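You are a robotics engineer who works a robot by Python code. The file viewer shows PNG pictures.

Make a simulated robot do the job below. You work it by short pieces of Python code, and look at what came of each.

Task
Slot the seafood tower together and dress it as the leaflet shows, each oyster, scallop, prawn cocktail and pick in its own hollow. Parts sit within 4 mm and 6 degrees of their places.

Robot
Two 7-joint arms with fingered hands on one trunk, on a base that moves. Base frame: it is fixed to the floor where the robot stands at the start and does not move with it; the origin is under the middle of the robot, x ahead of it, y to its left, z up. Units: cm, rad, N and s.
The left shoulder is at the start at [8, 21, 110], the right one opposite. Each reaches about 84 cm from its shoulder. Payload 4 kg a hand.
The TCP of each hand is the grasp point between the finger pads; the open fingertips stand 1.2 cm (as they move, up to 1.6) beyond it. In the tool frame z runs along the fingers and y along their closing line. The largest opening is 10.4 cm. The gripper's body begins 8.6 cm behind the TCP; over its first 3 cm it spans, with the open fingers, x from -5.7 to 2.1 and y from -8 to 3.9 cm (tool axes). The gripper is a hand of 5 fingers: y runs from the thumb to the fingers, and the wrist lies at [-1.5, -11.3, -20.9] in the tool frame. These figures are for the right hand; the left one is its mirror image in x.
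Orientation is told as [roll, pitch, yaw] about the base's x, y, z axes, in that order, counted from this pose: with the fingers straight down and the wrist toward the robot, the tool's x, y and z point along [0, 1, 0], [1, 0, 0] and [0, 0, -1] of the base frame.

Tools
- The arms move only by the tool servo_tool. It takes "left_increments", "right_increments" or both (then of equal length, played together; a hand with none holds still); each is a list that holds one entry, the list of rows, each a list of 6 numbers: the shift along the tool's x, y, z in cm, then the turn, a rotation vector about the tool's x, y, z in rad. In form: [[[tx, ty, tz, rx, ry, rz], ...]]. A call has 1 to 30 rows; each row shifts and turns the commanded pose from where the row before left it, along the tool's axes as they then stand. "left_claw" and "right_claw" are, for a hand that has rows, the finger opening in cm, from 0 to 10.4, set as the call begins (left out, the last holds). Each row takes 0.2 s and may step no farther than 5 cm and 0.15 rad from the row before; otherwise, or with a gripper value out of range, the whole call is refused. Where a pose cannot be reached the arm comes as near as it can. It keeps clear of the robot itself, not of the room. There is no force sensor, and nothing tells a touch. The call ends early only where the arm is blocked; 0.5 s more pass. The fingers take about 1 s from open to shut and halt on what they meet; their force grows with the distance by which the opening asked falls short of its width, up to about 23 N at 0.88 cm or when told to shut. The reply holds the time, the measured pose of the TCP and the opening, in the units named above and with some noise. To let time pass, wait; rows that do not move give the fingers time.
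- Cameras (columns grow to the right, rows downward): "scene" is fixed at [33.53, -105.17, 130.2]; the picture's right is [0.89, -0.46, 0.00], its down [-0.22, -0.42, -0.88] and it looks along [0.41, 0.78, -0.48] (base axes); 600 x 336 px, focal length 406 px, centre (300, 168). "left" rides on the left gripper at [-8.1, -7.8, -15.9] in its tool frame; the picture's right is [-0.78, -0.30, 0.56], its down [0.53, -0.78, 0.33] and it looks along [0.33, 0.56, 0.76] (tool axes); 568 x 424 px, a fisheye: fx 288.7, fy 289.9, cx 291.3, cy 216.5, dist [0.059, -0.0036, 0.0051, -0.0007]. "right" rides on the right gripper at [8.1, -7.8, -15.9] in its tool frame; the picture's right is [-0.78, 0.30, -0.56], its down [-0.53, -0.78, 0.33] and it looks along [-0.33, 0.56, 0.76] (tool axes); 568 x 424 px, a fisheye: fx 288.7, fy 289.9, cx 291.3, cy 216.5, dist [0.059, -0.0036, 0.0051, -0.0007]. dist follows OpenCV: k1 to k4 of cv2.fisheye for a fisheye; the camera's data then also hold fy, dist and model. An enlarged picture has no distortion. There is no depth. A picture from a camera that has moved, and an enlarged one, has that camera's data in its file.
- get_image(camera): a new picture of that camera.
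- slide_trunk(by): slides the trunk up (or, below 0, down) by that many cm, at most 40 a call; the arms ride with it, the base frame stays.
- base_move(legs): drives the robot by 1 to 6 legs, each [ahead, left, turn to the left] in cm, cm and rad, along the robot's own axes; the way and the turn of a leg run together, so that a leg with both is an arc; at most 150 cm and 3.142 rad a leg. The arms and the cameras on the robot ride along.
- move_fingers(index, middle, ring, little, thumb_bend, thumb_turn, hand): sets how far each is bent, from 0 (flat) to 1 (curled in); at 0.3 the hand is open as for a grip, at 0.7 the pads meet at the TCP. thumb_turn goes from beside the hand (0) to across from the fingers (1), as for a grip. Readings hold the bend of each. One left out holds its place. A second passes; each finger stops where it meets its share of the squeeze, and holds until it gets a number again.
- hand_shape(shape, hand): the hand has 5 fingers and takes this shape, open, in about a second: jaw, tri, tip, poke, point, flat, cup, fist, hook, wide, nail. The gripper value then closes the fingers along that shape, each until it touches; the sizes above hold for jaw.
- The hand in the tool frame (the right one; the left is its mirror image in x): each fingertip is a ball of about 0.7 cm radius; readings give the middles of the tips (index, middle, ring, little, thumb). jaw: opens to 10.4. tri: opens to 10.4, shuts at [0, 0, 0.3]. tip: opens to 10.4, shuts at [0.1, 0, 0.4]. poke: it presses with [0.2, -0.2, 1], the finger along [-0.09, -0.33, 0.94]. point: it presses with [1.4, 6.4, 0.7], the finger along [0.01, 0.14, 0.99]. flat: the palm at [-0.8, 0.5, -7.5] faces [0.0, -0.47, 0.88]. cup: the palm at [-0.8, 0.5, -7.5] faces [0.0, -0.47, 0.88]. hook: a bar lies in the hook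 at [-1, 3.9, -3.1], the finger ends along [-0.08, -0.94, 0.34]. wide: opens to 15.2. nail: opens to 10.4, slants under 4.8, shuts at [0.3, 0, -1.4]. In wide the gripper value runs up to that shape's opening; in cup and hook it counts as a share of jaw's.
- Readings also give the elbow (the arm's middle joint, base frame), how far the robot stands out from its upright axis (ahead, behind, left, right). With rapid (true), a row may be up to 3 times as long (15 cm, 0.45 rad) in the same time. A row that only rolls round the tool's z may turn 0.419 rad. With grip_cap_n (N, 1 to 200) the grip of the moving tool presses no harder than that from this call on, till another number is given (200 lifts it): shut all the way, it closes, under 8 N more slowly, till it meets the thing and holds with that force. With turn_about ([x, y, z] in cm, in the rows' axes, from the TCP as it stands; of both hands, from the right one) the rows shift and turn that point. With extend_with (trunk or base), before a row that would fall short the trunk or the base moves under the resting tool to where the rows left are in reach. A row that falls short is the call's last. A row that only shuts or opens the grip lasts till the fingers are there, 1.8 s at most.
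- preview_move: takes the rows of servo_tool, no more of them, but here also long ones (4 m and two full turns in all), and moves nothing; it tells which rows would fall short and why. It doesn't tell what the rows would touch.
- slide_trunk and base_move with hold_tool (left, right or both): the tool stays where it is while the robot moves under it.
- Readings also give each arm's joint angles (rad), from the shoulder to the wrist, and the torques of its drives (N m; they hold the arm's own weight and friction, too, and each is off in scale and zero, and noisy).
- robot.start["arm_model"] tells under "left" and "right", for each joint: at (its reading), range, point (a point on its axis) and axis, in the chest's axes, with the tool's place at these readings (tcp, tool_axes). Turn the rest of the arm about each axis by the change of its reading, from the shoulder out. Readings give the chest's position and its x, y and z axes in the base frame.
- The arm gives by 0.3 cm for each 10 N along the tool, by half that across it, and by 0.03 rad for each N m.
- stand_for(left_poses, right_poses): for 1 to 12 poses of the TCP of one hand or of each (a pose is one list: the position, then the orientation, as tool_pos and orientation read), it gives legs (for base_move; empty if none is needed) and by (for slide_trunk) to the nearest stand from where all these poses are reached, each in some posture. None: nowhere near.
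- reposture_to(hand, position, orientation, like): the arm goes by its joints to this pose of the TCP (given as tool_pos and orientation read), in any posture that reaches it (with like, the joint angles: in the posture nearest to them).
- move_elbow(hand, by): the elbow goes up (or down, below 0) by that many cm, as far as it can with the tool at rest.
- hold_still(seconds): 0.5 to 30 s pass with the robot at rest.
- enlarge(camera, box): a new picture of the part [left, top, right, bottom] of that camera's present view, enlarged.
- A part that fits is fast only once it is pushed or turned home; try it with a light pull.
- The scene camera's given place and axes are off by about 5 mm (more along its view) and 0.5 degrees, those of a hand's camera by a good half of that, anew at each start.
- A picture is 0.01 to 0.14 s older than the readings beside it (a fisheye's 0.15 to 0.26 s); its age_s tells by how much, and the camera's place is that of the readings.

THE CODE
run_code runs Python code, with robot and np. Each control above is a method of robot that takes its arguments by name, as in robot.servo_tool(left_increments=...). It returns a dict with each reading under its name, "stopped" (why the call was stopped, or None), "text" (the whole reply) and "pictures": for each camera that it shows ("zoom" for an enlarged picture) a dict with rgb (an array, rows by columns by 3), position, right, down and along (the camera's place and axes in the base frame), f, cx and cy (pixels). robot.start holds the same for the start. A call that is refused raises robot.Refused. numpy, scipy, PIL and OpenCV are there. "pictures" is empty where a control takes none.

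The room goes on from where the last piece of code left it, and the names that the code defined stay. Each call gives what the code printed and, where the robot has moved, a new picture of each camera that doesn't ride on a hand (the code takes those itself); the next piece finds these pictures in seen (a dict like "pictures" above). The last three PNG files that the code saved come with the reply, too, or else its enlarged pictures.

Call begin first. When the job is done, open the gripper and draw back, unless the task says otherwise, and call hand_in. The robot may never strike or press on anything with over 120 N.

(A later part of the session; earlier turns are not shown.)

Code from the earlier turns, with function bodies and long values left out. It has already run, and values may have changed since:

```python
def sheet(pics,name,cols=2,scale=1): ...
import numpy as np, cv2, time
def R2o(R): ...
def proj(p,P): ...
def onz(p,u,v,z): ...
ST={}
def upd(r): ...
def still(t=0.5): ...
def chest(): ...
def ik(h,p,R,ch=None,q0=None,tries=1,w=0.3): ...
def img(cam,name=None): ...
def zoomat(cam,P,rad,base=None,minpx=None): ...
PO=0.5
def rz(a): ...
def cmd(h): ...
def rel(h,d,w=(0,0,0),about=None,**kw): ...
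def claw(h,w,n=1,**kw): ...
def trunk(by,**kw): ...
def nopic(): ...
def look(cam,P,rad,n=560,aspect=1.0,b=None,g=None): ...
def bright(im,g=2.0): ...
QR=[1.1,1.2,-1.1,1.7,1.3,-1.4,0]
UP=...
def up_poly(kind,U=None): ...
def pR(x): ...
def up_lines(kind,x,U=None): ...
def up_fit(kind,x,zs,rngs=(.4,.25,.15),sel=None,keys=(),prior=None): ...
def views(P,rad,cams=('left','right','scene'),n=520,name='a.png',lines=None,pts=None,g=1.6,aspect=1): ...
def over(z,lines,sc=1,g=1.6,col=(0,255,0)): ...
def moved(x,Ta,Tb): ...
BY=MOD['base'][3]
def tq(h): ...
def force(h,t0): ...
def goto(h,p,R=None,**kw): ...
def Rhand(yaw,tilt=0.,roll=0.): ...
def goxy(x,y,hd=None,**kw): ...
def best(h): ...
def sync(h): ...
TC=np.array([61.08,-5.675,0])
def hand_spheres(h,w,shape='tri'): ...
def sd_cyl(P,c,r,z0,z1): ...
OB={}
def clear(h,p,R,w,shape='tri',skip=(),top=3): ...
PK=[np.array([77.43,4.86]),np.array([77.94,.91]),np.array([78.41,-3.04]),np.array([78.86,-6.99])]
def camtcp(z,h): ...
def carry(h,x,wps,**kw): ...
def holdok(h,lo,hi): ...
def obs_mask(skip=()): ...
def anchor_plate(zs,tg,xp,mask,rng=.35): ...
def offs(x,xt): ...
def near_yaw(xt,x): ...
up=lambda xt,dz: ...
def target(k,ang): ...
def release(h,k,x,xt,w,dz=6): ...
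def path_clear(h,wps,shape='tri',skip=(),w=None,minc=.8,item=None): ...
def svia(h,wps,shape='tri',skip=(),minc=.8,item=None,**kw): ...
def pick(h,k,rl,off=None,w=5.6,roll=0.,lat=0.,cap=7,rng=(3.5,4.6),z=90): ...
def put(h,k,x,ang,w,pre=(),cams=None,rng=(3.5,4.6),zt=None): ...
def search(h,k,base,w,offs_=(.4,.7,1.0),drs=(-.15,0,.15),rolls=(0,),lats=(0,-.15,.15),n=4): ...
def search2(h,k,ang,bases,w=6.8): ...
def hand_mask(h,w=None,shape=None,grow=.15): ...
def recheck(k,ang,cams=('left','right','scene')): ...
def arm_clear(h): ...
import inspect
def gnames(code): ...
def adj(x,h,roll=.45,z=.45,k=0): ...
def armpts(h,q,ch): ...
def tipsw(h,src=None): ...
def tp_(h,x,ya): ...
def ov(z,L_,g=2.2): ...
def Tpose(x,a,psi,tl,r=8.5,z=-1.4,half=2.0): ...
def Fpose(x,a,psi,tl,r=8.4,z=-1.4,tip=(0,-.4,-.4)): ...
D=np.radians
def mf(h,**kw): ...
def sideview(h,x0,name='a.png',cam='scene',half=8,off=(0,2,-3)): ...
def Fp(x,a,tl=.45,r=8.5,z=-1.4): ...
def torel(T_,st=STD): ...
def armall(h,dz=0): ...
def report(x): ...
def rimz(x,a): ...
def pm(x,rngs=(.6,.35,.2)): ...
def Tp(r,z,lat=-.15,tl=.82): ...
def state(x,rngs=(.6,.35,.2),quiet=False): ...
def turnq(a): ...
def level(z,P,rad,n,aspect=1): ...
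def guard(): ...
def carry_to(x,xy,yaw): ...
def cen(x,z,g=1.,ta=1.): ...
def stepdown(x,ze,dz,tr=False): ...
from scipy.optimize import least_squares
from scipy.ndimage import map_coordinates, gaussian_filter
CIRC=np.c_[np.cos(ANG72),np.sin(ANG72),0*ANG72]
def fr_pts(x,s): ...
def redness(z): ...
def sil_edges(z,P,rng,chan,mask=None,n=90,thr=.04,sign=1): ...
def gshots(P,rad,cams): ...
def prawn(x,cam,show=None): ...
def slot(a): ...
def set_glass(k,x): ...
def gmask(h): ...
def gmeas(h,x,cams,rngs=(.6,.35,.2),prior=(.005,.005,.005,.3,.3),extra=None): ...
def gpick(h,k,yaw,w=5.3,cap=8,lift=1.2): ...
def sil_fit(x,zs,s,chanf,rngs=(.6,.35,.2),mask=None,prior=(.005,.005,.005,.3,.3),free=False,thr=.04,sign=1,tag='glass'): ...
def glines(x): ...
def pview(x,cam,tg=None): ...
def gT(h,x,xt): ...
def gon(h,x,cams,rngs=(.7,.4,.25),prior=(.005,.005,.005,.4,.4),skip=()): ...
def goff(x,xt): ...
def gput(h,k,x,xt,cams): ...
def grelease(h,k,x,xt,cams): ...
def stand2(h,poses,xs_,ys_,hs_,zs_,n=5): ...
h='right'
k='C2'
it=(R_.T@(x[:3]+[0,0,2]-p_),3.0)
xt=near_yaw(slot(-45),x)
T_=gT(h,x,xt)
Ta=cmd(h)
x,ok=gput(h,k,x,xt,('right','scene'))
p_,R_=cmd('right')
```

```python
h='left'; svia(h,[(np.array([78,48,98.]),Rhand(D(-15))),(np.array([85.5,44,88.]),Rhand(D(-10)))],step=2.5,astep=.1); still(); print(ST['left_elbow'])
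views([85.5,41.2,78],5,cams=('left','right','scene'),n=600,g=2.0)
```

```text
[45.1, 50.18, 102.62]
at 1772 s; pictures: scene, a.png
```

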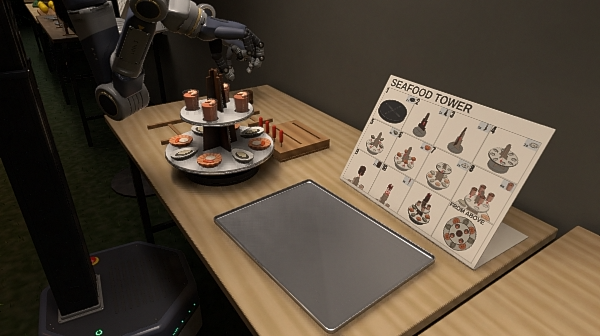

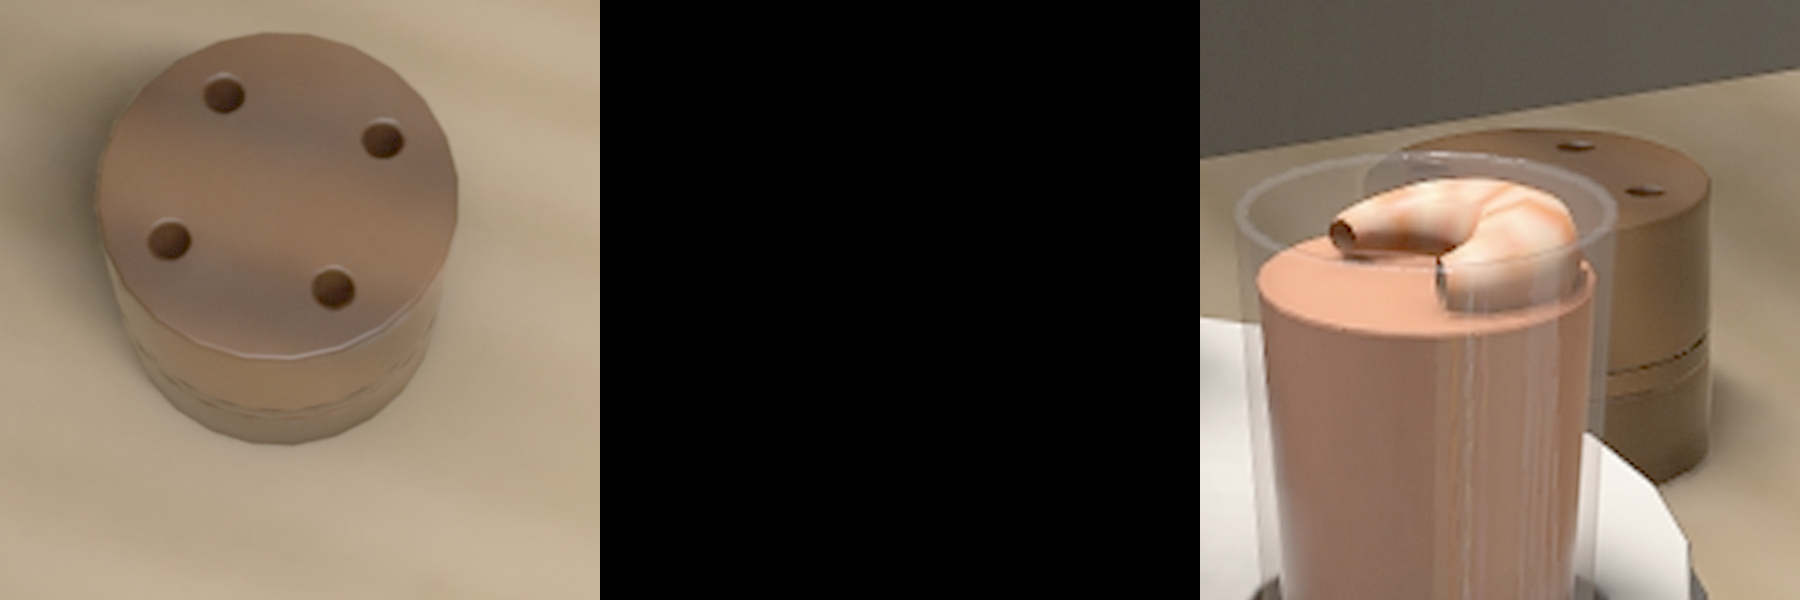

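```python
def gry(z):
    if 'gry' not in z: z['gry']=gaussian_filter(np.log(z['rgb'].astype(float)+12),(1,1,0))
    return z['gry']
def cap_model(s):
    R_c,rp,rh=s; a=np.linspace(0,2*np.pi,48,endpoint=False); U=np.c_[np.cos(a),np.sin(a),0*a]; P=[U*R_c]; N=[U]; G=[np.zeros(48)]
    a=np.linspace(0,2*np.pi,14,endpoint=False); U=np.c_[np.cos(a),np.sin(a),0*a]
    for i in range(4): P.append(rz(np.pi/4+i*np.pi/2)@[rp,0,0]+U*rh); N.append(U); G.append(np.ones(14))
    return np.concatenate(P),np.concatenate(N),np.concatenate(G)
def edge_fit(x,zs,s,model,rngs=(.4,.25,.15),mask=None,free=False,prior=(.005,.005,.005,.1,.1,.01),thr=.08,tag='cap'):
    x=np.array(x,float); x0=x.copy(); s=np.array(s,float); s0=s.copy()
    for rng in rngs:
        P,N,G=model(s); W=pR(x); Pw=x[:3]+P@W.T; Nw=N@W.T; Ed=[]
        for z in zs:
            u=proj(z,Pw); tn=proj(z,Pw+.02*np.cross(W[:,2],Nw))-u; n2=np.c_[tn[:,1],-tn[:,0]]; n2/=np.linalg.norm(n2,axis=1)[:,None]+1e-9; dn=((proj(z,Pw+.02*Nw)-u)*n2).sum(1); n2*=np.sign(dn)[:,None]
            sc=z['f']/((x[:3]-z['position'])@z['along']); t=np.linspace(-rng,rng,31)*sc; w=max(.04*sc,1.5); im=gry(z)
            def smp(o):
                X=u[:,None]+(t[None,:,None]+o)*n2[:,None]-PO; return np.stack([map_coordinates(im[...,c_],[X[...,1],X[...,0]],order=1,mode='nearest') for c_ in range(3)],-1)
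            d=smp(w)-smp(-w); g=np.where(G[:,None]>0,d.mean(-1),np.linalg.norm(d,axis=-1)/1.7)*np.exp(-.5*(t/(rng*sc))**2); k_=g.argmax(1); ok=(g.max(1)>thr)&(k_>0)&(k_<30)&(u>4).all(1)&(u[:,0]<im.shape[1]-4)&(u[:,1]<im.shape[0]-4)
            if mask is not None: ok&=mask(z,Pw)
            gm=np.clip(g-.7*g.max(1)[:,None],0,None)*(np.abs(t[None]-t[k_][:,None])<2*w); off=(gm*t).sum(1)/(gm.sum(1)+1e-9); Ed.append((ok,(u+off[:,None]*n2)[ok],n2[ok],sc))
        def res(v):
            Pw=v[:3]+model(v[6:] if free else s)[0]@pR(v[:6]).T
            return np.concatenate([((proj(z,Pw[ok])-u)*n2).sum(1)/sc for z,(ok,u,n2,sc) in zip(zs,Ed) if ok.any()]+[np.array(prior)*(v[:6]-x0)]+([.02*(v[6:]-s0)] if free else []))
        o=least_squares(res,np.r_[x,s] if free else x,loss='cauchy',f_scale=.03); x=o.x[:6]
        if free: s=o.x[6:]
    r=o.fun[:sum(e[0].sum() for e in Ed)]
    print(' fit',tag,x[:3].round(2),'lean',np.degrees(pR(x)[:2,2]).round(1),'yaw %.1f'%np.degrees(x[5]),'med %.3f in %.2f'%(np.median(np.abs(r)),(np.abs(r)<.05).mean()),[int(e[0].sum()) for e in Ed],s.round(3) if free else '')
    return (x,s) if free else x
def cap_lines(x,s,H=None):
    P,N,G=cap_model(s); Pw=x[:3]+P@pR(x).T; L=[np.r_[Pw[:48],Pw[:1]]]+[np.r_[Pw[48+14*i:62+14*i],Pw[48+14*i][None]] for i in range(4)]
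    if H: L.append(L[0]-H*pR(x)[:,2])
    return L
c0=np.array([85.5,41.2,79.6]); za=zoomat('left',c0-[0,0,1],4.5,img('left'))
qa=look('left',[85.5,41.2,78],5,600,1,g=2); hp=[(224,94),(383,138),(333,287),(170,239)]
svia(h,[(np.array([80,52,86.]),Rhand(D(-60),.2))],step=2.5,astep=.1); still(); zb=zoomat('left',c0-[0,0,1],4.5,img('left'))
svia(h,[(np.array([84,42,86.]),Rhand(D(-10)))],step=2.5,astep=.1); still(); zc=zoomat('left',c0-[0,0,1],4.5,img('left')); zs_=zoomat('scene',c0,4,img('scene'))
Hs=np.array([onz(qa,u,v,79.6) for u,v in hp]); print(Hs,Hs.mean(0))
dd=Hs-Hs.mean(0); ya=np.angle(np.exp(4j*np.arctan2(dd[:,1],dd[:,0])).mean())/4-np.pi/4
xc,CS=edge_fit(np.r_[Hs.mean(0),0,0,ya],[za,zb,zc],[2.75,np.linalg.norm(dd,axis=1).mean(),.31],cap_model,(.5,.35,.25,.15),free=True,prior=(.005,.005,.005,5,5,.01))
sheet([over(z,cap_lines(xc,CS,xc[2]-75.13),g=2) for z in(za,zb,zc,zs_)],'a.png',cols=3)
```

```text
[[87.786 43.519 79.6  ]
 [88.055 40.816 79.6  ]
 [85.338 40.57  79.6  ]
 [85.088 43.263 79.6  ]] [86.567 42.042 79.6  ]
 fit cap [86.47 42.06 79.69] lean [-0.1 -0.1] yaw -84.7 med 0.023 in 0.79 [104, 93, 103] [2.868 1.912 0.319]
at 1778 s; pictures: scene, a.png
```

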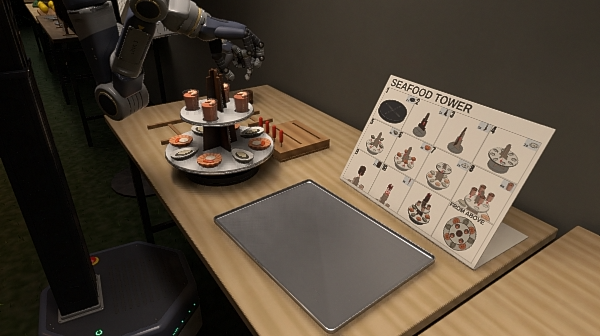

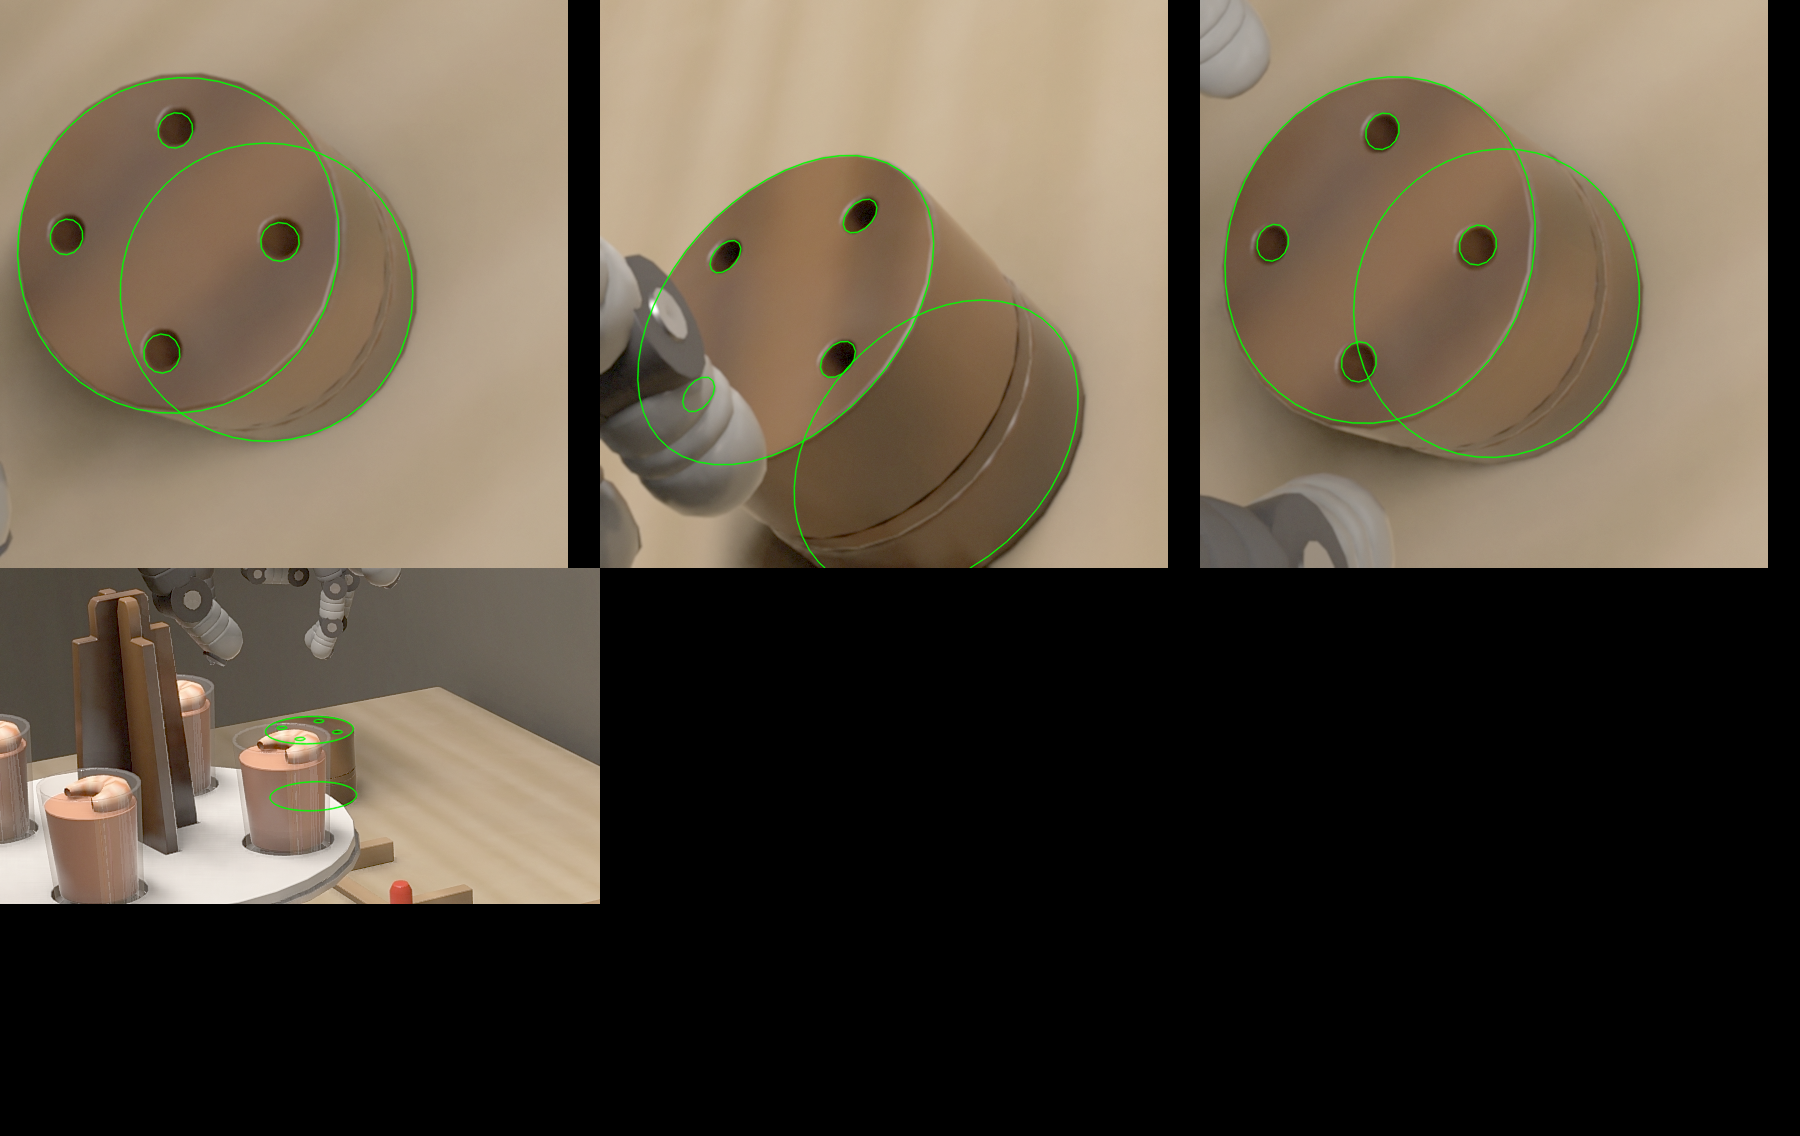

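```python
xc[5]+=np.pi/2; xc[3:5]=0; CH_=xc[2]-75.13; k='cap'
def cmeas(h,x,cams,rngs=(.4,.25,.15),prior=(.005,.005,.005,.1,.1,.01),anchor=False,skip=('cap',)):
    still(); m1=hand_mask(h); m2=obs_mask(tuple(skip)+('small','big')); m=lambda z,P:m1(z,P)&m2(z,P); zs=[]
    for c_ in cams:
        b=img(c_); z=zoomat(c_,x[:3]-[0,0,1],4.2,b)
        if z is not None: zs.append(z)
    nopic(); LAST[:]=zs; return edge_fit(x,zs,CS,cap_model,rngs,m,prior=prior)
LAST=[]
R_=Rhand(D(-20)); g_=lambda x:x[:3]+[0,0,-1.3]-R_@[0,.05,0]
claw(h,7.2); svia(h,[(g_(xc)+[0,0,3.2],R_)],step=1.5,skip=('cap',))
x=cmeas(h,xc,(h,),prior=(.005,.005,5,5,5,.01)); dlt=cmd(h)[0]-best(h)[0]; print(dlt)
goto(h,g_(x)+.7*dlt+[0,0,2.5],R_,n=2); goto(h,g_(x)+.7*dlt,R_,step=.5)
claw(h,0,grip_cap_n=3); still(); claw(h,0,grip_cap_n=10); still(); print(ST[h+'_opening'],ST[h+'_fingertips']); holdok(h,4.6,6.2)
OB.pop('cap'); rel(h,[0,0,1.5],step=.4); holdok(h,4.6,6.2); x=cmeas(h,x+[0,0,1.5,0,0,0],(h,'scene'))
still(2); x=cmeas(h,x,(h,'scene'))
sheet([over(z,cap_lines(x,CS,CH_),g=2) for z in LAST],'a.png',cols=2)
```

```text
fit cap [86.5  42.07 79.69] lean [-0.4 -0.1] yaw 5.1 med 0.012 in 0.88 [104] 
[-0.01  -0.155  0.019]
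5.17 [[-0.86, 3.1, 0.35], [0.91, 3.22, 0.4], [2.53, -0.28, -6.53], [3.7, -0.41, -6.95], [-0.02, -3.47, 0.28]]
 fit cap [86.5  42.17 81.27] lean [-0.7 -0.6] yaw 6.0 med 0.017 in 0.85 [76, 96] 
 fit cap [86.46 42.14 81.21] lean [-1.2 -1.2] yaw 5.1 med 0.018 in 0.81 [78, 98]
at 1791 s; pictures: scene, none.png, a.png
```

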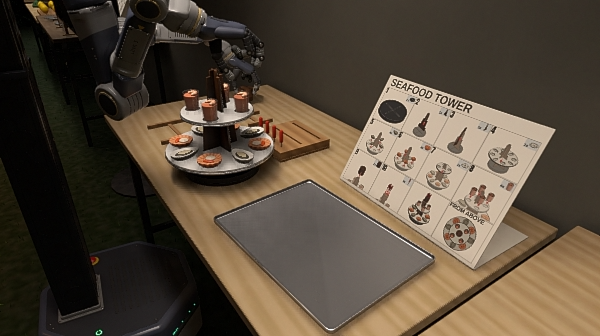

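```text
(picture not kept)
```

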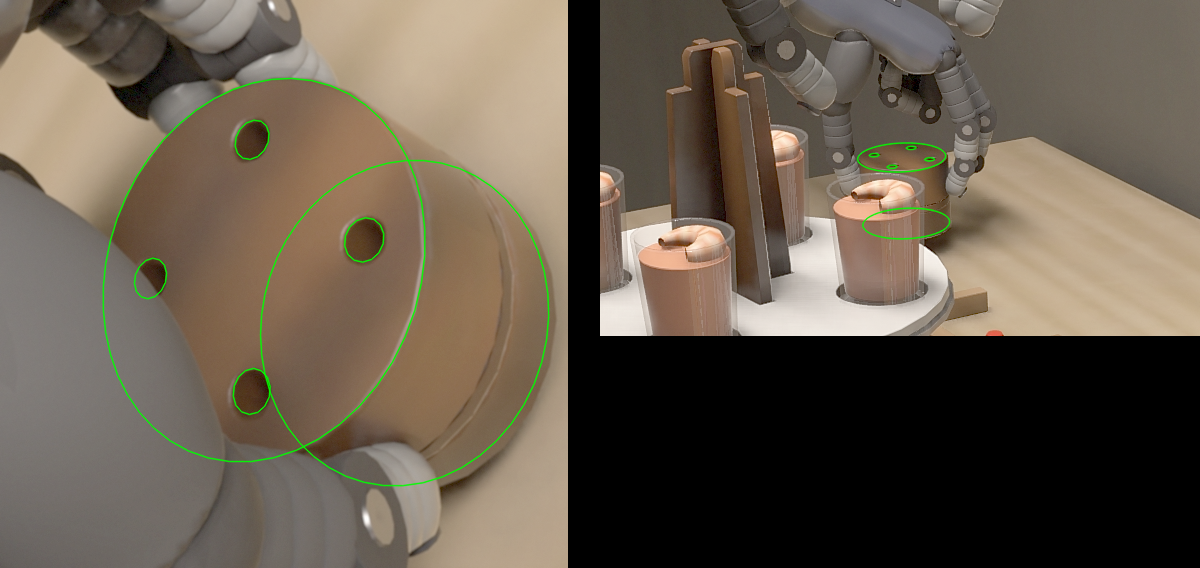

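```python
Ta=cmd(h); p_,R_=Ta; it=(R_.T@(x[:3]-[0,0,2.3]-p_),3.7)
svia(h,[(p_+[0,0,8],R_),(np.array([78,38,98.]),R_)],step=2,astep=.09,item=it); holdok(h,4.6,6.2)
trunk(14); goxy(6,-2); still(1); sync('left'); sync('right'); x=moved(x,Ta,cmd(h)); holdok(h,4.6,6.2); print(x,cmd('right')[0],ST['right_elbow'],ST['left_elbow'])
for tl_,yw in((.9,.3),(.8,.5),(.7,.3)):
    R_=Rhand(yw,tl_); pc=np.array([32,-8,104.]); p_=pc-R_@[8.1,-7.8,-15.9]; q,e,mg,el=ik('right',p_,R_,chest(),QR); print(p_.round(1),round(mg-e,2),el.round(),np.round(q,1),clear('right',p_,R_,5,top=1))
```

```text
trunk None  [26.44, 16.9, 142.1]
drive None  [5.78, -2.01, -0.001]
[ 57.574  19.507 113.312   0.014  -0.025   0.088] [ 43.744 -37.902 120.002] [18.57, -22.11, 112.71] [23.12, 32.43, 116.82]
[ 50.9 -10.6 100.2] -0.01 [ 21. -43. 121.] [ 1.2  0.7 -2.6  1.5 -1.5 -1.   2.3] [(5.2, 'C4')]
[50.7 -7.  98.5] 0.09 [ 20. -43. 120.] [ 1.2  0.7 -2.5  1.5  1.5  0.7 -0.8] [(3.45, 'C3')]
[ 49.9 -10.9  96.9] 0.0 [ 21. -43. 121.] [ 1.2  0.7 -2.6  1.6 -1.3 -0.9  2.2] [(2.49, 'C4')]
at 1800 s; pictures: scene
```

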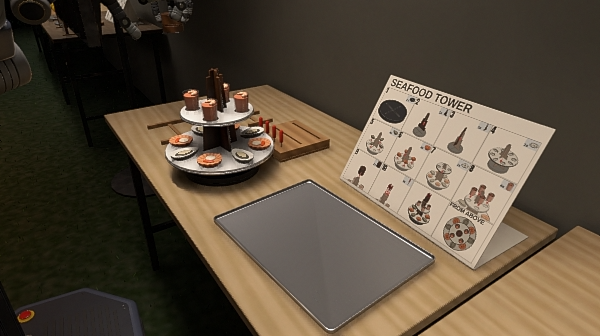

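```python
svia('right',[(np.array([47,-24,106.]),Rhand(.4,.4))],step=2.5,astep=.1); print(ST['right_joint angles'],armall('right'))
xt=np.r_[TC[:2],101.32+CH_,0,0,BY]
x=cmeas(h,x,(h,'right'),rngs=(.6,.4,.25,.15))
def toT(h,x,xt):
    p,R=cmd(h); W=pR(xt)@pR(x).T; return lambda dz:(xt[:3]+[0,0,dz]+W@(p-x[:3]),W@R)
T_=toT(h,x,xt); Ta=cmd(h); svia(h,[T_(6),T_(2.5)],step=1.5,astep=.08); holdok(h,4.6,6.2); x=moved(x,Ta,cmd(h)); print(x,ST['left_joint angles'])
x=cmeas(h,x,(h,'right','scene'),rngs=(.6,.4,.25,.15))
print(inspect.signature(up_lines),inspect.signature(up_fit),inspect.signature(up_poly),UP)
views(np.r_[TC[:2],103.5],6,cams=('left','right','scene'),n=600,g=2,lines=cap_lines(x,CS,CH_))
```

```text
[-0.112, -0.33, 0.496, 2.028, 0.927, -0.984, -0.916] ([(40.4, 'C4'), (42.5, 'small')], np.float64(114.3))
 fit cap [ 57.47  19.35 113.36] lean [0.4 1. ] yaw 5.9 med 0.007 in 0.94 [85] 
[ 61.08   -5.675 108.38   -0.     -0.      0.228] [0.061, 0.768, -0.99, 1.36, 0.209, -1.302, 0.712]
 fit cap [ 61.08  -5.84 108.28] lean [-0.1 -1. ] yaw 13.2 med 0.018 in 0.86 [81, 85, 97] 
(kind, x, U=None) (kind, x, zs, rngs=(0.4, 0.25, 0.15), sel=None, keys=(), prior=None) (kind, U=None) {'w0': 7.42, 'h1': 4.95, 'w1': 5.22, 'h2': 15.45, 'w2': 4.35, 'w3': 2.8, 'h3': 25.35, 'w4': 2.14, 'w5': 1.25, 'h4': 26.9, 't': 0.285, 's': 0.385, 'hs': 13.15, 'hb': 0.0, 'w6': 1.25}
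at 1808 s; pictures: scene, none.png, a.png
```

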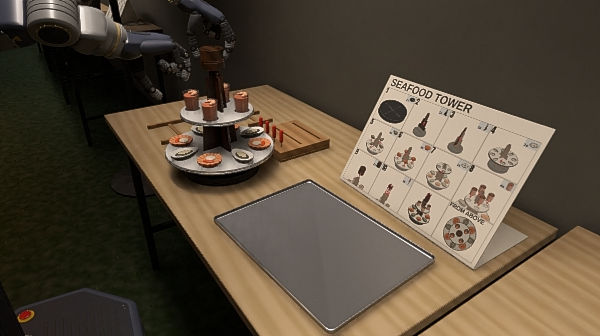

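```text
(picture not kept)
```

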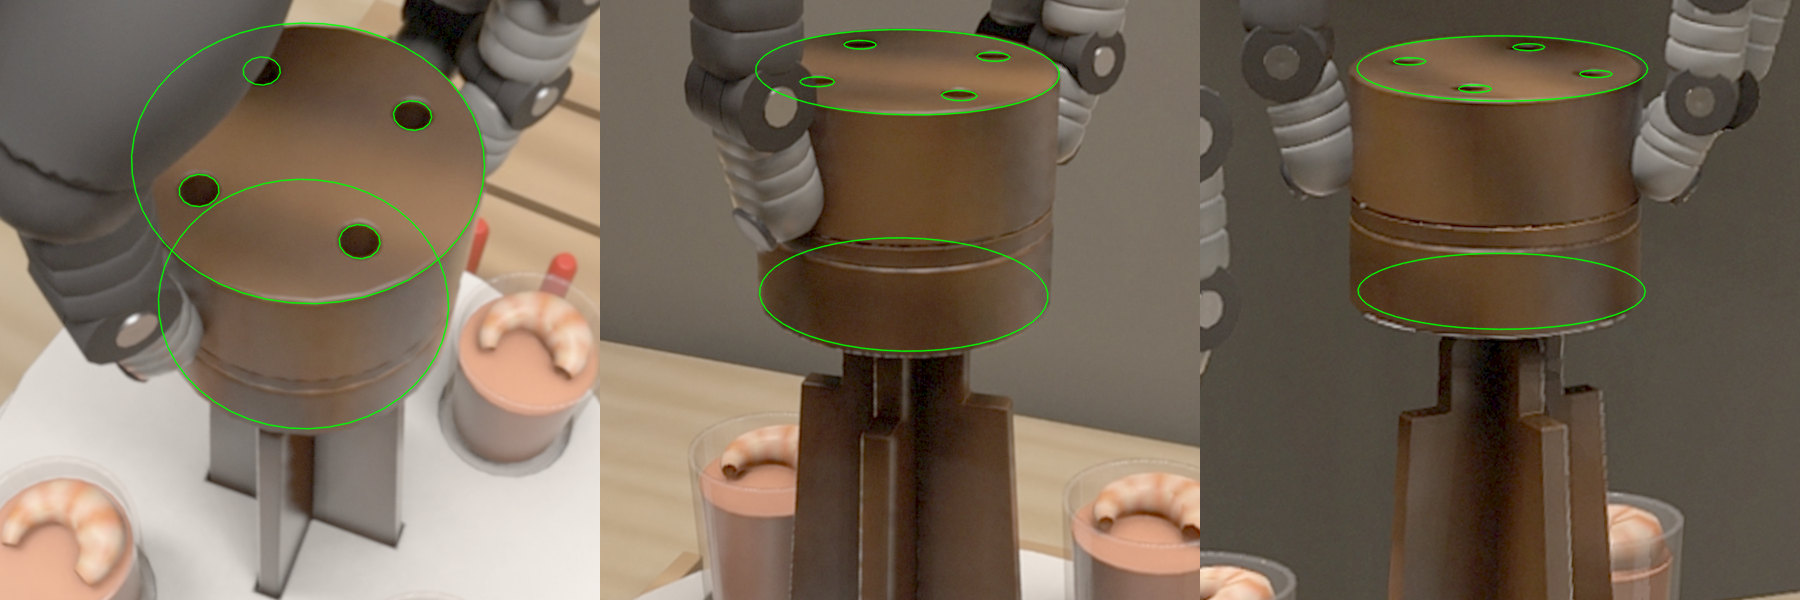

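```python
def spire_pts(z):
    w=2.8+(2.14-2.8)*(z-91.42)/(101.32-91.42); t=.285
    return np.array([np.r_[TC[:2],z]+rz(BY+i*np.pi/2)@[w,s*t,0] for i in range(4) for s in(-1,1)])
def side_edge(q,P0,P1,side,rng=.45):
    a=gaussian_filter(np.log(q['rgb'].astype(float)+8),(1,1.0,0)); offs_=[]; sc=q['f']/np.linalg.norm(P0.mean(0)-q['position'])
    for t in np.linspace(0,1,9):
        uv=proj(q,P0*(1-t)+P1*t); u=uv[(side*uv[:,0]).argmax()]; s=np.linspace(-rng,rng,61)*sc
        f=lambda o:np.stack([map_coordinates(a[...,c_],[np.full(61,u[1]-.5),u[0]-.5+s+o],order=1) for c_ in range(3)],1)
        d=f(2)-f(-2); offs_.append(np.linalg.norm(d,axis=1)+2*np.abs(d[:,0]-d[:,2]))
    g=np.mean(offs_,0); kk=[i for i in range(1,60) if g[i]>=g[i-1] and g[i]>=g[i+1] and g[i]>.55*g.max()]; k_=max(kk,key=lambda i:side*i) if kk else g.argmax()
    return s[k_]/sc
def cap_side(x,cams=('right','scene'),name='a.png'):
    A=[];b=[];pics=[]
    for c_ in cams:
        q=look(c_,np.r_[TC[:2],x[2]-4.3],5.5,600,1,g=0); ring=lambda d:x[:3]+(CIRC*2.9-[0,0,d])@pR(x).T
        e=[side_edge(q,spire_pts(99.8),spire_pts(101),s) for s in(-1,1)]+[side_edge(q,ring(4.4),ring(3.3),s) for s in(-1,1)]
        foot=x[:3]-3.85*pR(x)[:,2]; o=(e[2]+e[3])/2-(e[0]+e[1])/2+(foot-TC)[:2]@q['right'][:2]; print('  ',c_,np.round(e,2),'lateral %.3f'%o); A.append(q['right'][:2]); b.append(o); pics.append(bright(q['rgb'],2))
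    sheet(pics,name,cols=len(pics)); d=np.linalg.lstsq(np.array(A),np.array(b),rcond=None)[0]; print('   foot off',d.round(3)); return d
d=cap_side(x)
```

```text
right [0.09 0.15 0.02 0.02] lateral -0.018
   scene [ 0.    0.08 -0.12 -0.2 ] lateral -0.160
   foot off [-0.19  -0.085]
at 1808 s; pictures: a.png
```

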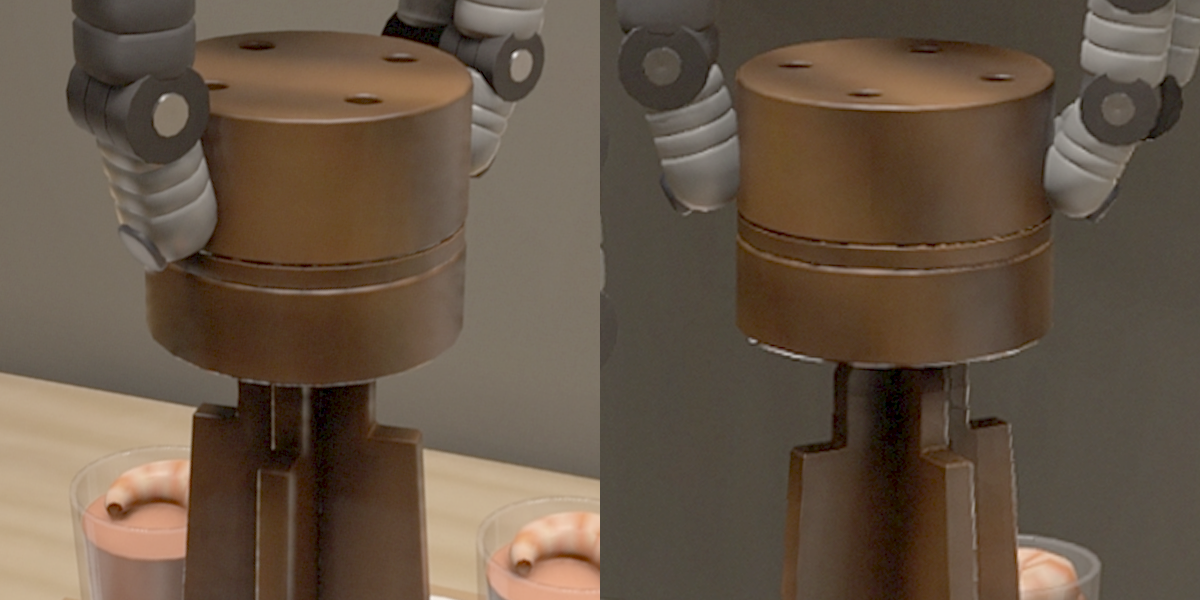

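```python
CH_=4.66; rel(h,[-d[0],-d[1],-.4],n=4); x[:3]+=[-d[0],-d[1],-.4]; x=cmeas(h,x,(h,'right','scene')); d=cap_side(x)
if np.abs(d).max()>.05:
    rel(h,[-d[0]*.8,-d[1]*.8,0],n=3); x=cmeas(h,x,(h,'right','scene')); d=cap_side(x)
```

```text
fit cap [ 61.31  -5.81 107.9 ] lean [-0.1 -1. ] yaw 13.3 med 0.019 in 0.81 [83, 87, 89] 
   right [ 0.09  0.15 -0.04 -0.06] lateral 0.001
   scene [ 0.    0.08 -0.16 -0.24] lateral 0.007
   foot off [0.009 0.004]
at 1810 s; pictures: scene, none.png, a.png
```

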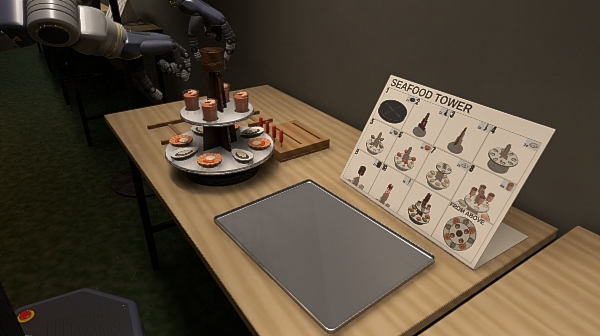

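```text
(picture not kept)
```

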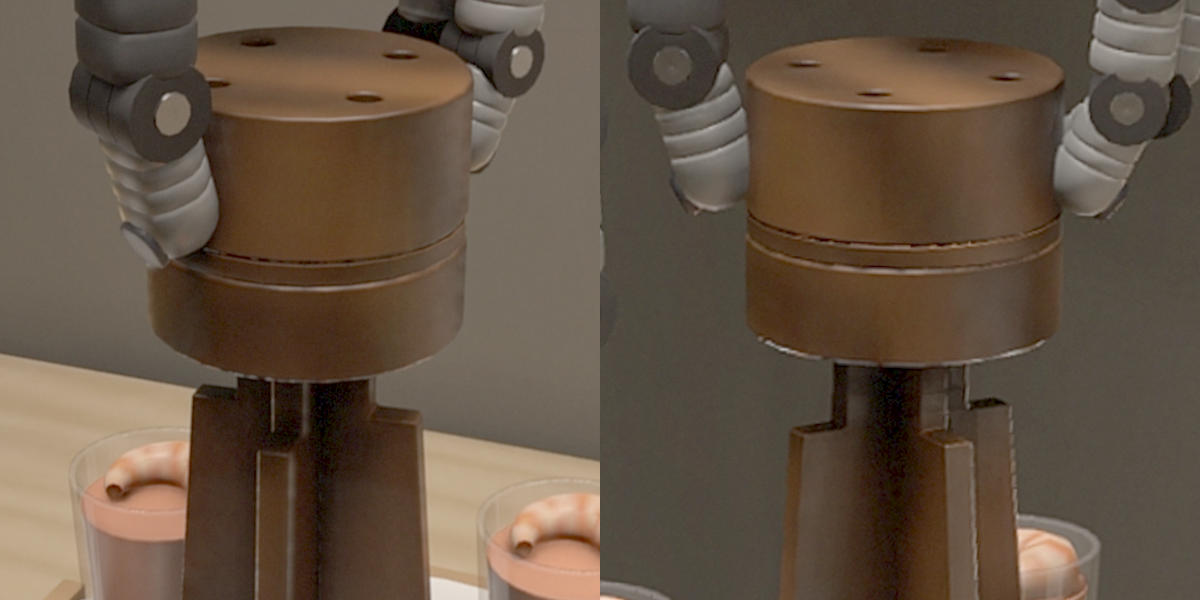

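```python
t_=tq(h); ze=x[2]
for i in range(7):
    dz=min(.3,ze-105.88)
    if dz<.03: break
    rel(h,[0,0,-dz],n=3); ze-=dz; F=force(h,t_); x=cmeas(h,np.r_[x[:2],ze,x[3:]],(h,'right','scene')); print('   lag %.2f'%(x[2]-ze),F.round(1))
    if x[2]-ze>.25 or F[2]>6: break
views(np.r_[TC[:2],103],6,cams=('left','right','scene'),n=600,g=2)
```

```text
fit cap [ 61.35  -5.6  107.55] lean [0.1 0.2] yaw 13.3 med 0.020 in 0.80 [82, 85, 88] 
   lag -0.05 [-0.  -0.1  0.2]
 fit cap [ 61.21  -5.66 107.33] lean [0.6 0.5] yaw 13.2 med 0.026 in 0.71 [81, 82, 100] 
   lag 0.03 [-1.   0.2  1.1]
 fit cap [ 61.24  -5.69 106.99] lean [ 0.5 -0.1] yaw 13.3 med 0.026 in 0.81 [81, 85, 97] 
   lag -0.01 [-0.7  0.4  0.9]
 fit cap [ 61.29  -5.67 106.65] lean [ 0.2 -0.3] yaw 13.3 med 0.022 in 0.82 [81, 85, 97] 
   lag -0.05 [-0.6  0.3  0.7]
 fit cap [ 61.32  -5.58 106.36] lean [0.2 0.8] yaw 13.1 med 0.031 in 0.68 [81, 85, 93] 
   lag -0.04 [-1.1  0.4  1.3]
 fit cap [ 61.32  -5.58 106.19] lean [-0.3 -0.4] yaw 13.2 med 0.022 in 0.80 [81, 85, 92] 
   lag 0.09 [-0.6  0.4  3.2]
 fit cap [ 61.32  -5.58 106.19] lean [-0.3 -0.4] yaw 13.2 med 0.025 in 0.78 [80, 84, 94] 
   lag 0.31 [-0.3  0.6  6.4]
at 1819 s; pictures: scene, none.png, a.png
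```

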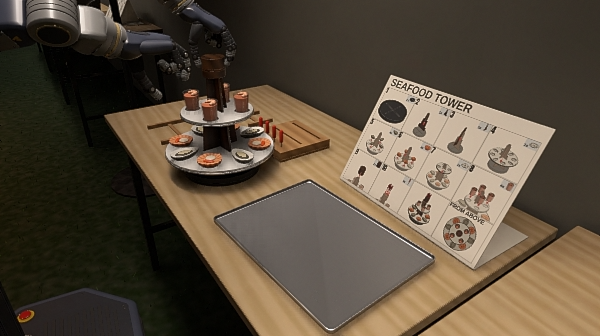

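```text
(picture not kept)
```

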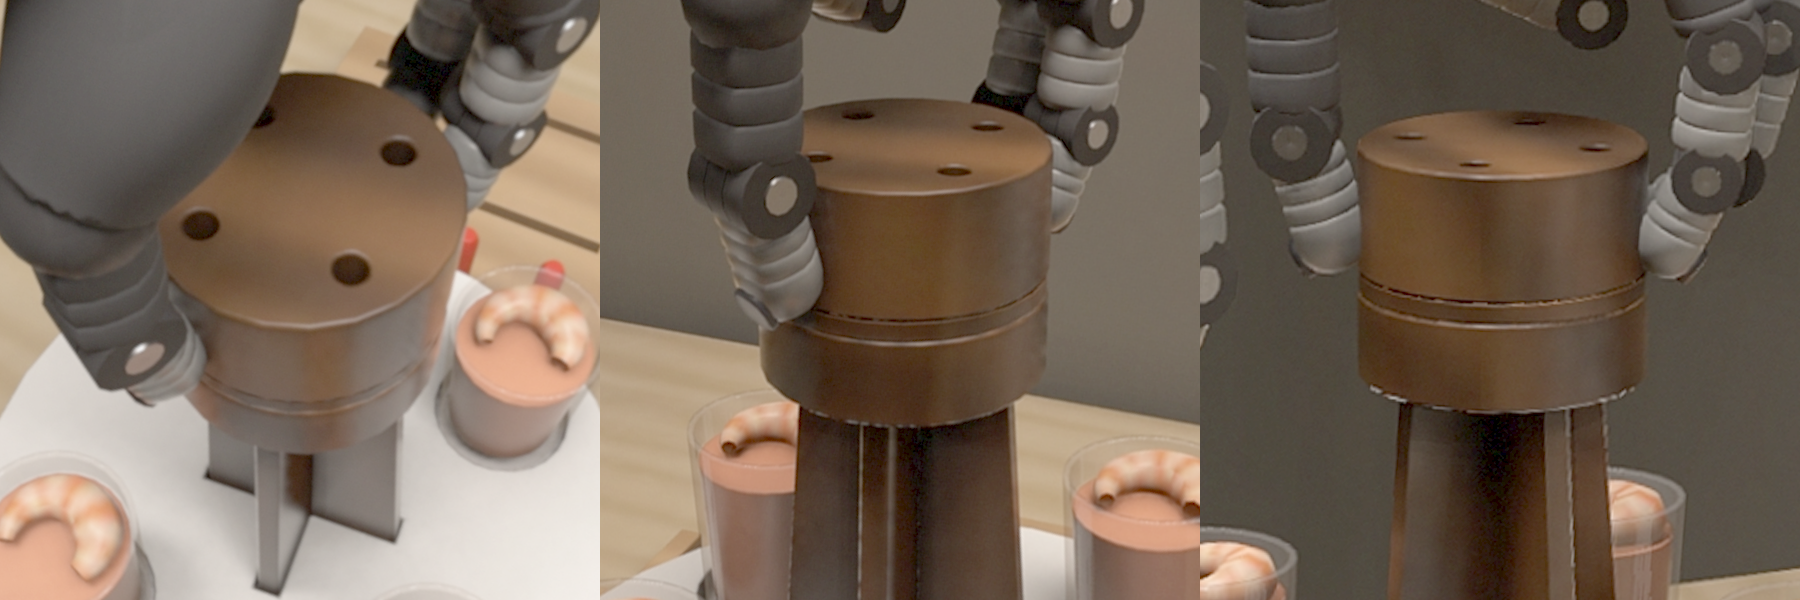

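```python
rel(h,[0,0,.25],n=2); claw(h,6.0); claw(h,7.2); rel(h,[0,0,3.5],step=.8)
x=cmeas(h,x,(h,'right','scene')); xCap=x.copy(); d=cap_side(x)
OB['cap']=lambda P:sd_cyl(P,TC[:2],2.95,101.3,106.2)
```

```text
fit cap [ 61.32  -5.52 106.17] lean [-0.2 -0.5] yaw 13.4 med 0.023 in 0.74 [103, 97, 95] 
   right [0.09 0.17 0.09 0.12] lateral -0.066
   scene [ 0.03  0.02 -0.14 -0.18] lateral 0.016
   foot off [0.045 0.1  ]
at 1824 s; pictures: scene, none.png, a.png
```

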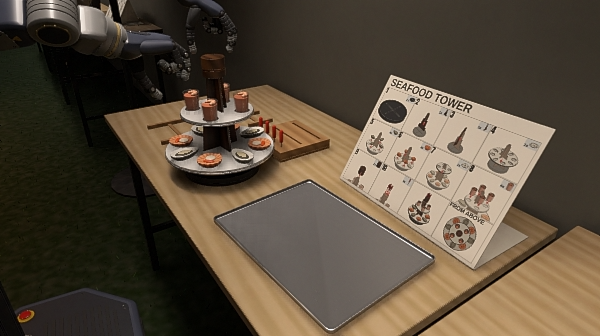

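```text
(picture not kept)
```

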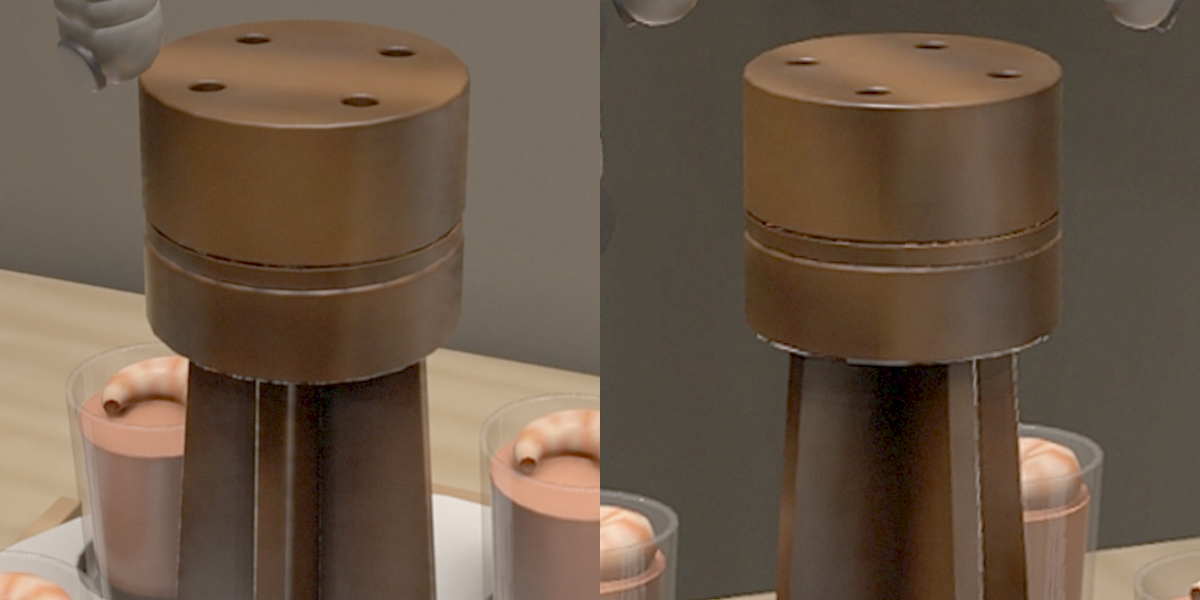

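```python
print(PK)
for h_ in('left','right'):
    for i in(0,3):
        p_=np.r_[PK[i][:2] if not isinstance(PK,dict) else PK['P%d'%i][:2],82.9]
        ys=range(-130,-29,15) if h_=='left' else range(45,150,15)
        print(h_,i,[(y,)+tuple(clear(h_,p_,Rhand(D(y)),2.2,shape='tip',skip=('P0','P1','P2','P3'),top=1)[0]) for y in ys])
print(np.round(hand_spheres('right',1.0,'tip'),1)[:20])
```

```text
[array([77.43,  4.86]), array([77.94,  0.91]), array([78.41, -3.04]), array([78.86, -6.99])]
left 0 [(-130, 1.48, 'big'), (-115, 1.7, 'big'), (-100, 2.09, 'big'), (-85, 2.59, 'big'), (-70, 3.13, 'big'), (-55, 3.41, 'C1'), (-40, 1.09, 'C1')]
left 3 [(-130, 0.89, 'big'), (-115, 1.32, 'big'), (-100, 1.77, 'big'), (-85, 1.6, 'C1'), (-70, 0.78, 'C1'), (-55, -0.09, 'cap'), (-40, 0.09, 'cap')]
right 0 [(45, 0.09, 'cap'), (60, 0.49, 'C1'), (75, 0.52, 'C1'), (90, 1.93, 'C2'), (105, 2.01, 'C2'), (120, 3.51, 'big'), (135, 3.15, 'big')]
right 3 [(45, -0.2, 'cap'), (60, 0.31, 'C2'), (75, 1.14, 'C2'), (90, 1.82, 'big'), (105, 1.36, 'big'), (120, 0.93, 'big'), (135, 0.59, 'big')]
[[ 0.1  1.2  0.4  0.7]
 [ 0.1  1.5 -0.   0.8]
 [ 0.1  1.9 -0.4  0.8]
 [ 0.1  2.2 -0.8  0.9]
 [ 0.3  2.5 -1.6  0.9]
 [ 0.4  2.9 -2.3  0.9]
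 [ 0.6  3.2 -3.   0.9]
 [ 0.8  3.2 -4.7  1. ]
 [ 0.9  3.3 -6.3  1. ]
 [ 1.1  3.3 -8.   1.1]
 [-0.9 -0.7 -4.8  0.7]
 [-0.9 -0.5 -4.3  0.8]
 [-0.9 -0.2 -3.7  0.8]
 [-0.9  0.  -3.2  0.9]
 [-0.9  0.9 -3.1  0.9]
 [-0.9  1.8 -3.   0.9]
 [-0.9  2.7 -2.9  0.9]
 [-0.9  2.8 -4.6  1. ]
 [-0.9  3.  -6.3  1. ]
 [-0.9  3.1 -8.   1.1]]
at 1824 s; pictures: none, as the robot has not moved
```

```python
def Rpick(y=-90,ro=.14): return Rhand(D(y),0,-ro)
print(Rpick()@[0,-11.3,-20.9])
for i in range(4): print(i,[(y,)+tuple(clear('left',np.r_[PK[i],82.9],Rpick(y),2.2,shape='tip',skip=('P0','P1','P2','P3','big'),top=1)[0]) for y in(-100,-90,-80,-70)])
stand2('left',[(np.r_[PK[3],82.9],Rpick(-85)),(np.r_[PK[0],82.9],Rpick(-85)),(np.r_[PK[0],92],Rpick(-85))],(22,28),(-2,6,14),(0,-.3),(120,128))
p_,R_=cmd('left'); svia('left',[(p_+[0,3,3],R_),(np.array([60,18,114.]),Rhand(D(-60)))],step=2,astep=.1)
svia('right',[(np.array([42,-44,114.]),Rhand(0,.3))],step=2.5,astep=.1); print(ST['right_elbow'],ST['left_elbow'])
```

```text
[ 2.916 11.3   20.696]
0 [(-100, 3.22, 'O3'), (-90, 3.54, 'O3'), (-80, 3.95, 'O3'), (-70, 4.42, 'O3')]
1 [(-100, 1.68, 'O3'), (-90, 2.15, 'O3'), (-80, 2.63, 'O3'), (-70, 3.01, 'O3')]
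2 [(-100, 2.48, 'O3'), (-90, 2.79, 'O3'), (-80, 2.48, 'O3'), (-70, 2.16, 'O3')]
3 [(-100, 3.66, 'O3'), (-90, 3.26, 'O3'), (-80, 2.85, 'O3'), (-70, 2.45, 'O3')]
   (0.8, (28, 14, 120, -0.3), 17, [67, 42, 107])
   (0.75, (28, 6, 120, -0.3), 16, [63, 40, 107])
   (0.79, (28, 6, 128, -0.3), 16, [61, 39, 110])
   (0.69, (28, 14, 128, -0.3), 16, [64, 41, 110])
   (0.7, (22, 6, 120, -0.3), 15, [60, 37, 108])
[18.63, -22.39, 112.41] [28.95, 35.21, 121.79]
at 1830 s; pictures: scene
```

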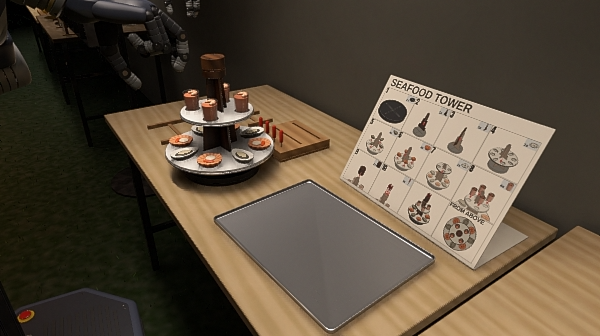

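```python
goxy(27,8,-.3); still(); sync('left'); sync('right'); print(armall('right',-16),armall('left',-16),cmd('left')[0],cmd('right')[0])
trunk(-16); still(1); sync('left'); sync('right')
h='left'; upd(robot.hand_shape(shape='tip',hand='left')); claw(h,2.0,grip_cap_n=6); print(ST['left_fingertips'],ST['left_opening'])
svia(h,[(np.array([81,2,92.]),Rpick(-80))],shape='tip',step=2,astep=.1); still(); print(armall(h),ST['left_elbow'],ST['left_joint angles'])
for i in range(3,-1,-1): print(i,[(y,)+tuple(clear('left',np.r_[PK[i],82.9],Rpick(y),2.0,shape='tip',skip=tuple('P%d'%j for j in range(i,4))+('big',),top=1)[0]) for y in(-110,-100,-90,-80,-70,-60)])
views([78.1,-1,81],8,cams=('left','scene'),n=800)
```

```text
drive None  [26.73, 8.11, -0.299]
([(19.9, 'O1'), (20.2, 'big')], np.float64(96.4)) ([(32.7, 'C1'), (34.0, 'small')], np.float64(105.8)) [ 84.433  11.484 113.959] [ 49.011 -42.512 114.065]
trunk None  [27.13, 7.89, 126.05]
[[-0.13, 1.48, 0.41], [0.9, -0.32, -4.71], [2.47, -0.7, -5.44], [3.65, -0.87, -6.19], [-0.06, -1.74, 0.3]] 1.94
([(24.5, 'C1'), (26.4, 'small')], np.float64(104.3)) [60.46, 32.1, 104.68] [0.525, 0.805, -0.894, 1.265, 1.134, -1.389, -0.698]
3 [(-110, 0.83, 'P2'), (-100, 0.48, 'P2'), (-90, 0.23, 'P2'), (-80, 0.13, 'P2'), (-70, 0.21, 'P2'), (-60, 0.45, 'P2')]
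2 [(-110, 0.84, 'P1'), (-100, 0.49, 'P1'), (-90, 0.24, 'P1'), (-80, 0.13, 'P1'), (-70, 0.21, 'P1'), (-60, 0.44, 'P1')]
1 [(-110, 0.87, 'P0'), (-100, 0.51, 'P0'), (-90, 0.25, 'P0'), (-80, 0.14, 'P0'), (-70, 0.21, 'P0'), (-60, 0.43, 'P0')]
0 [(-110, 3.1, 'O3'), (-100, 3.28, 'O3'), (-90, 3.59, 'O3'), (-80, 4.0, 'O3'), (-70, 4.45, 'O3'), (-60, 4.94, 'O3')]
at 1844 s; pictures: scene, a.png
```

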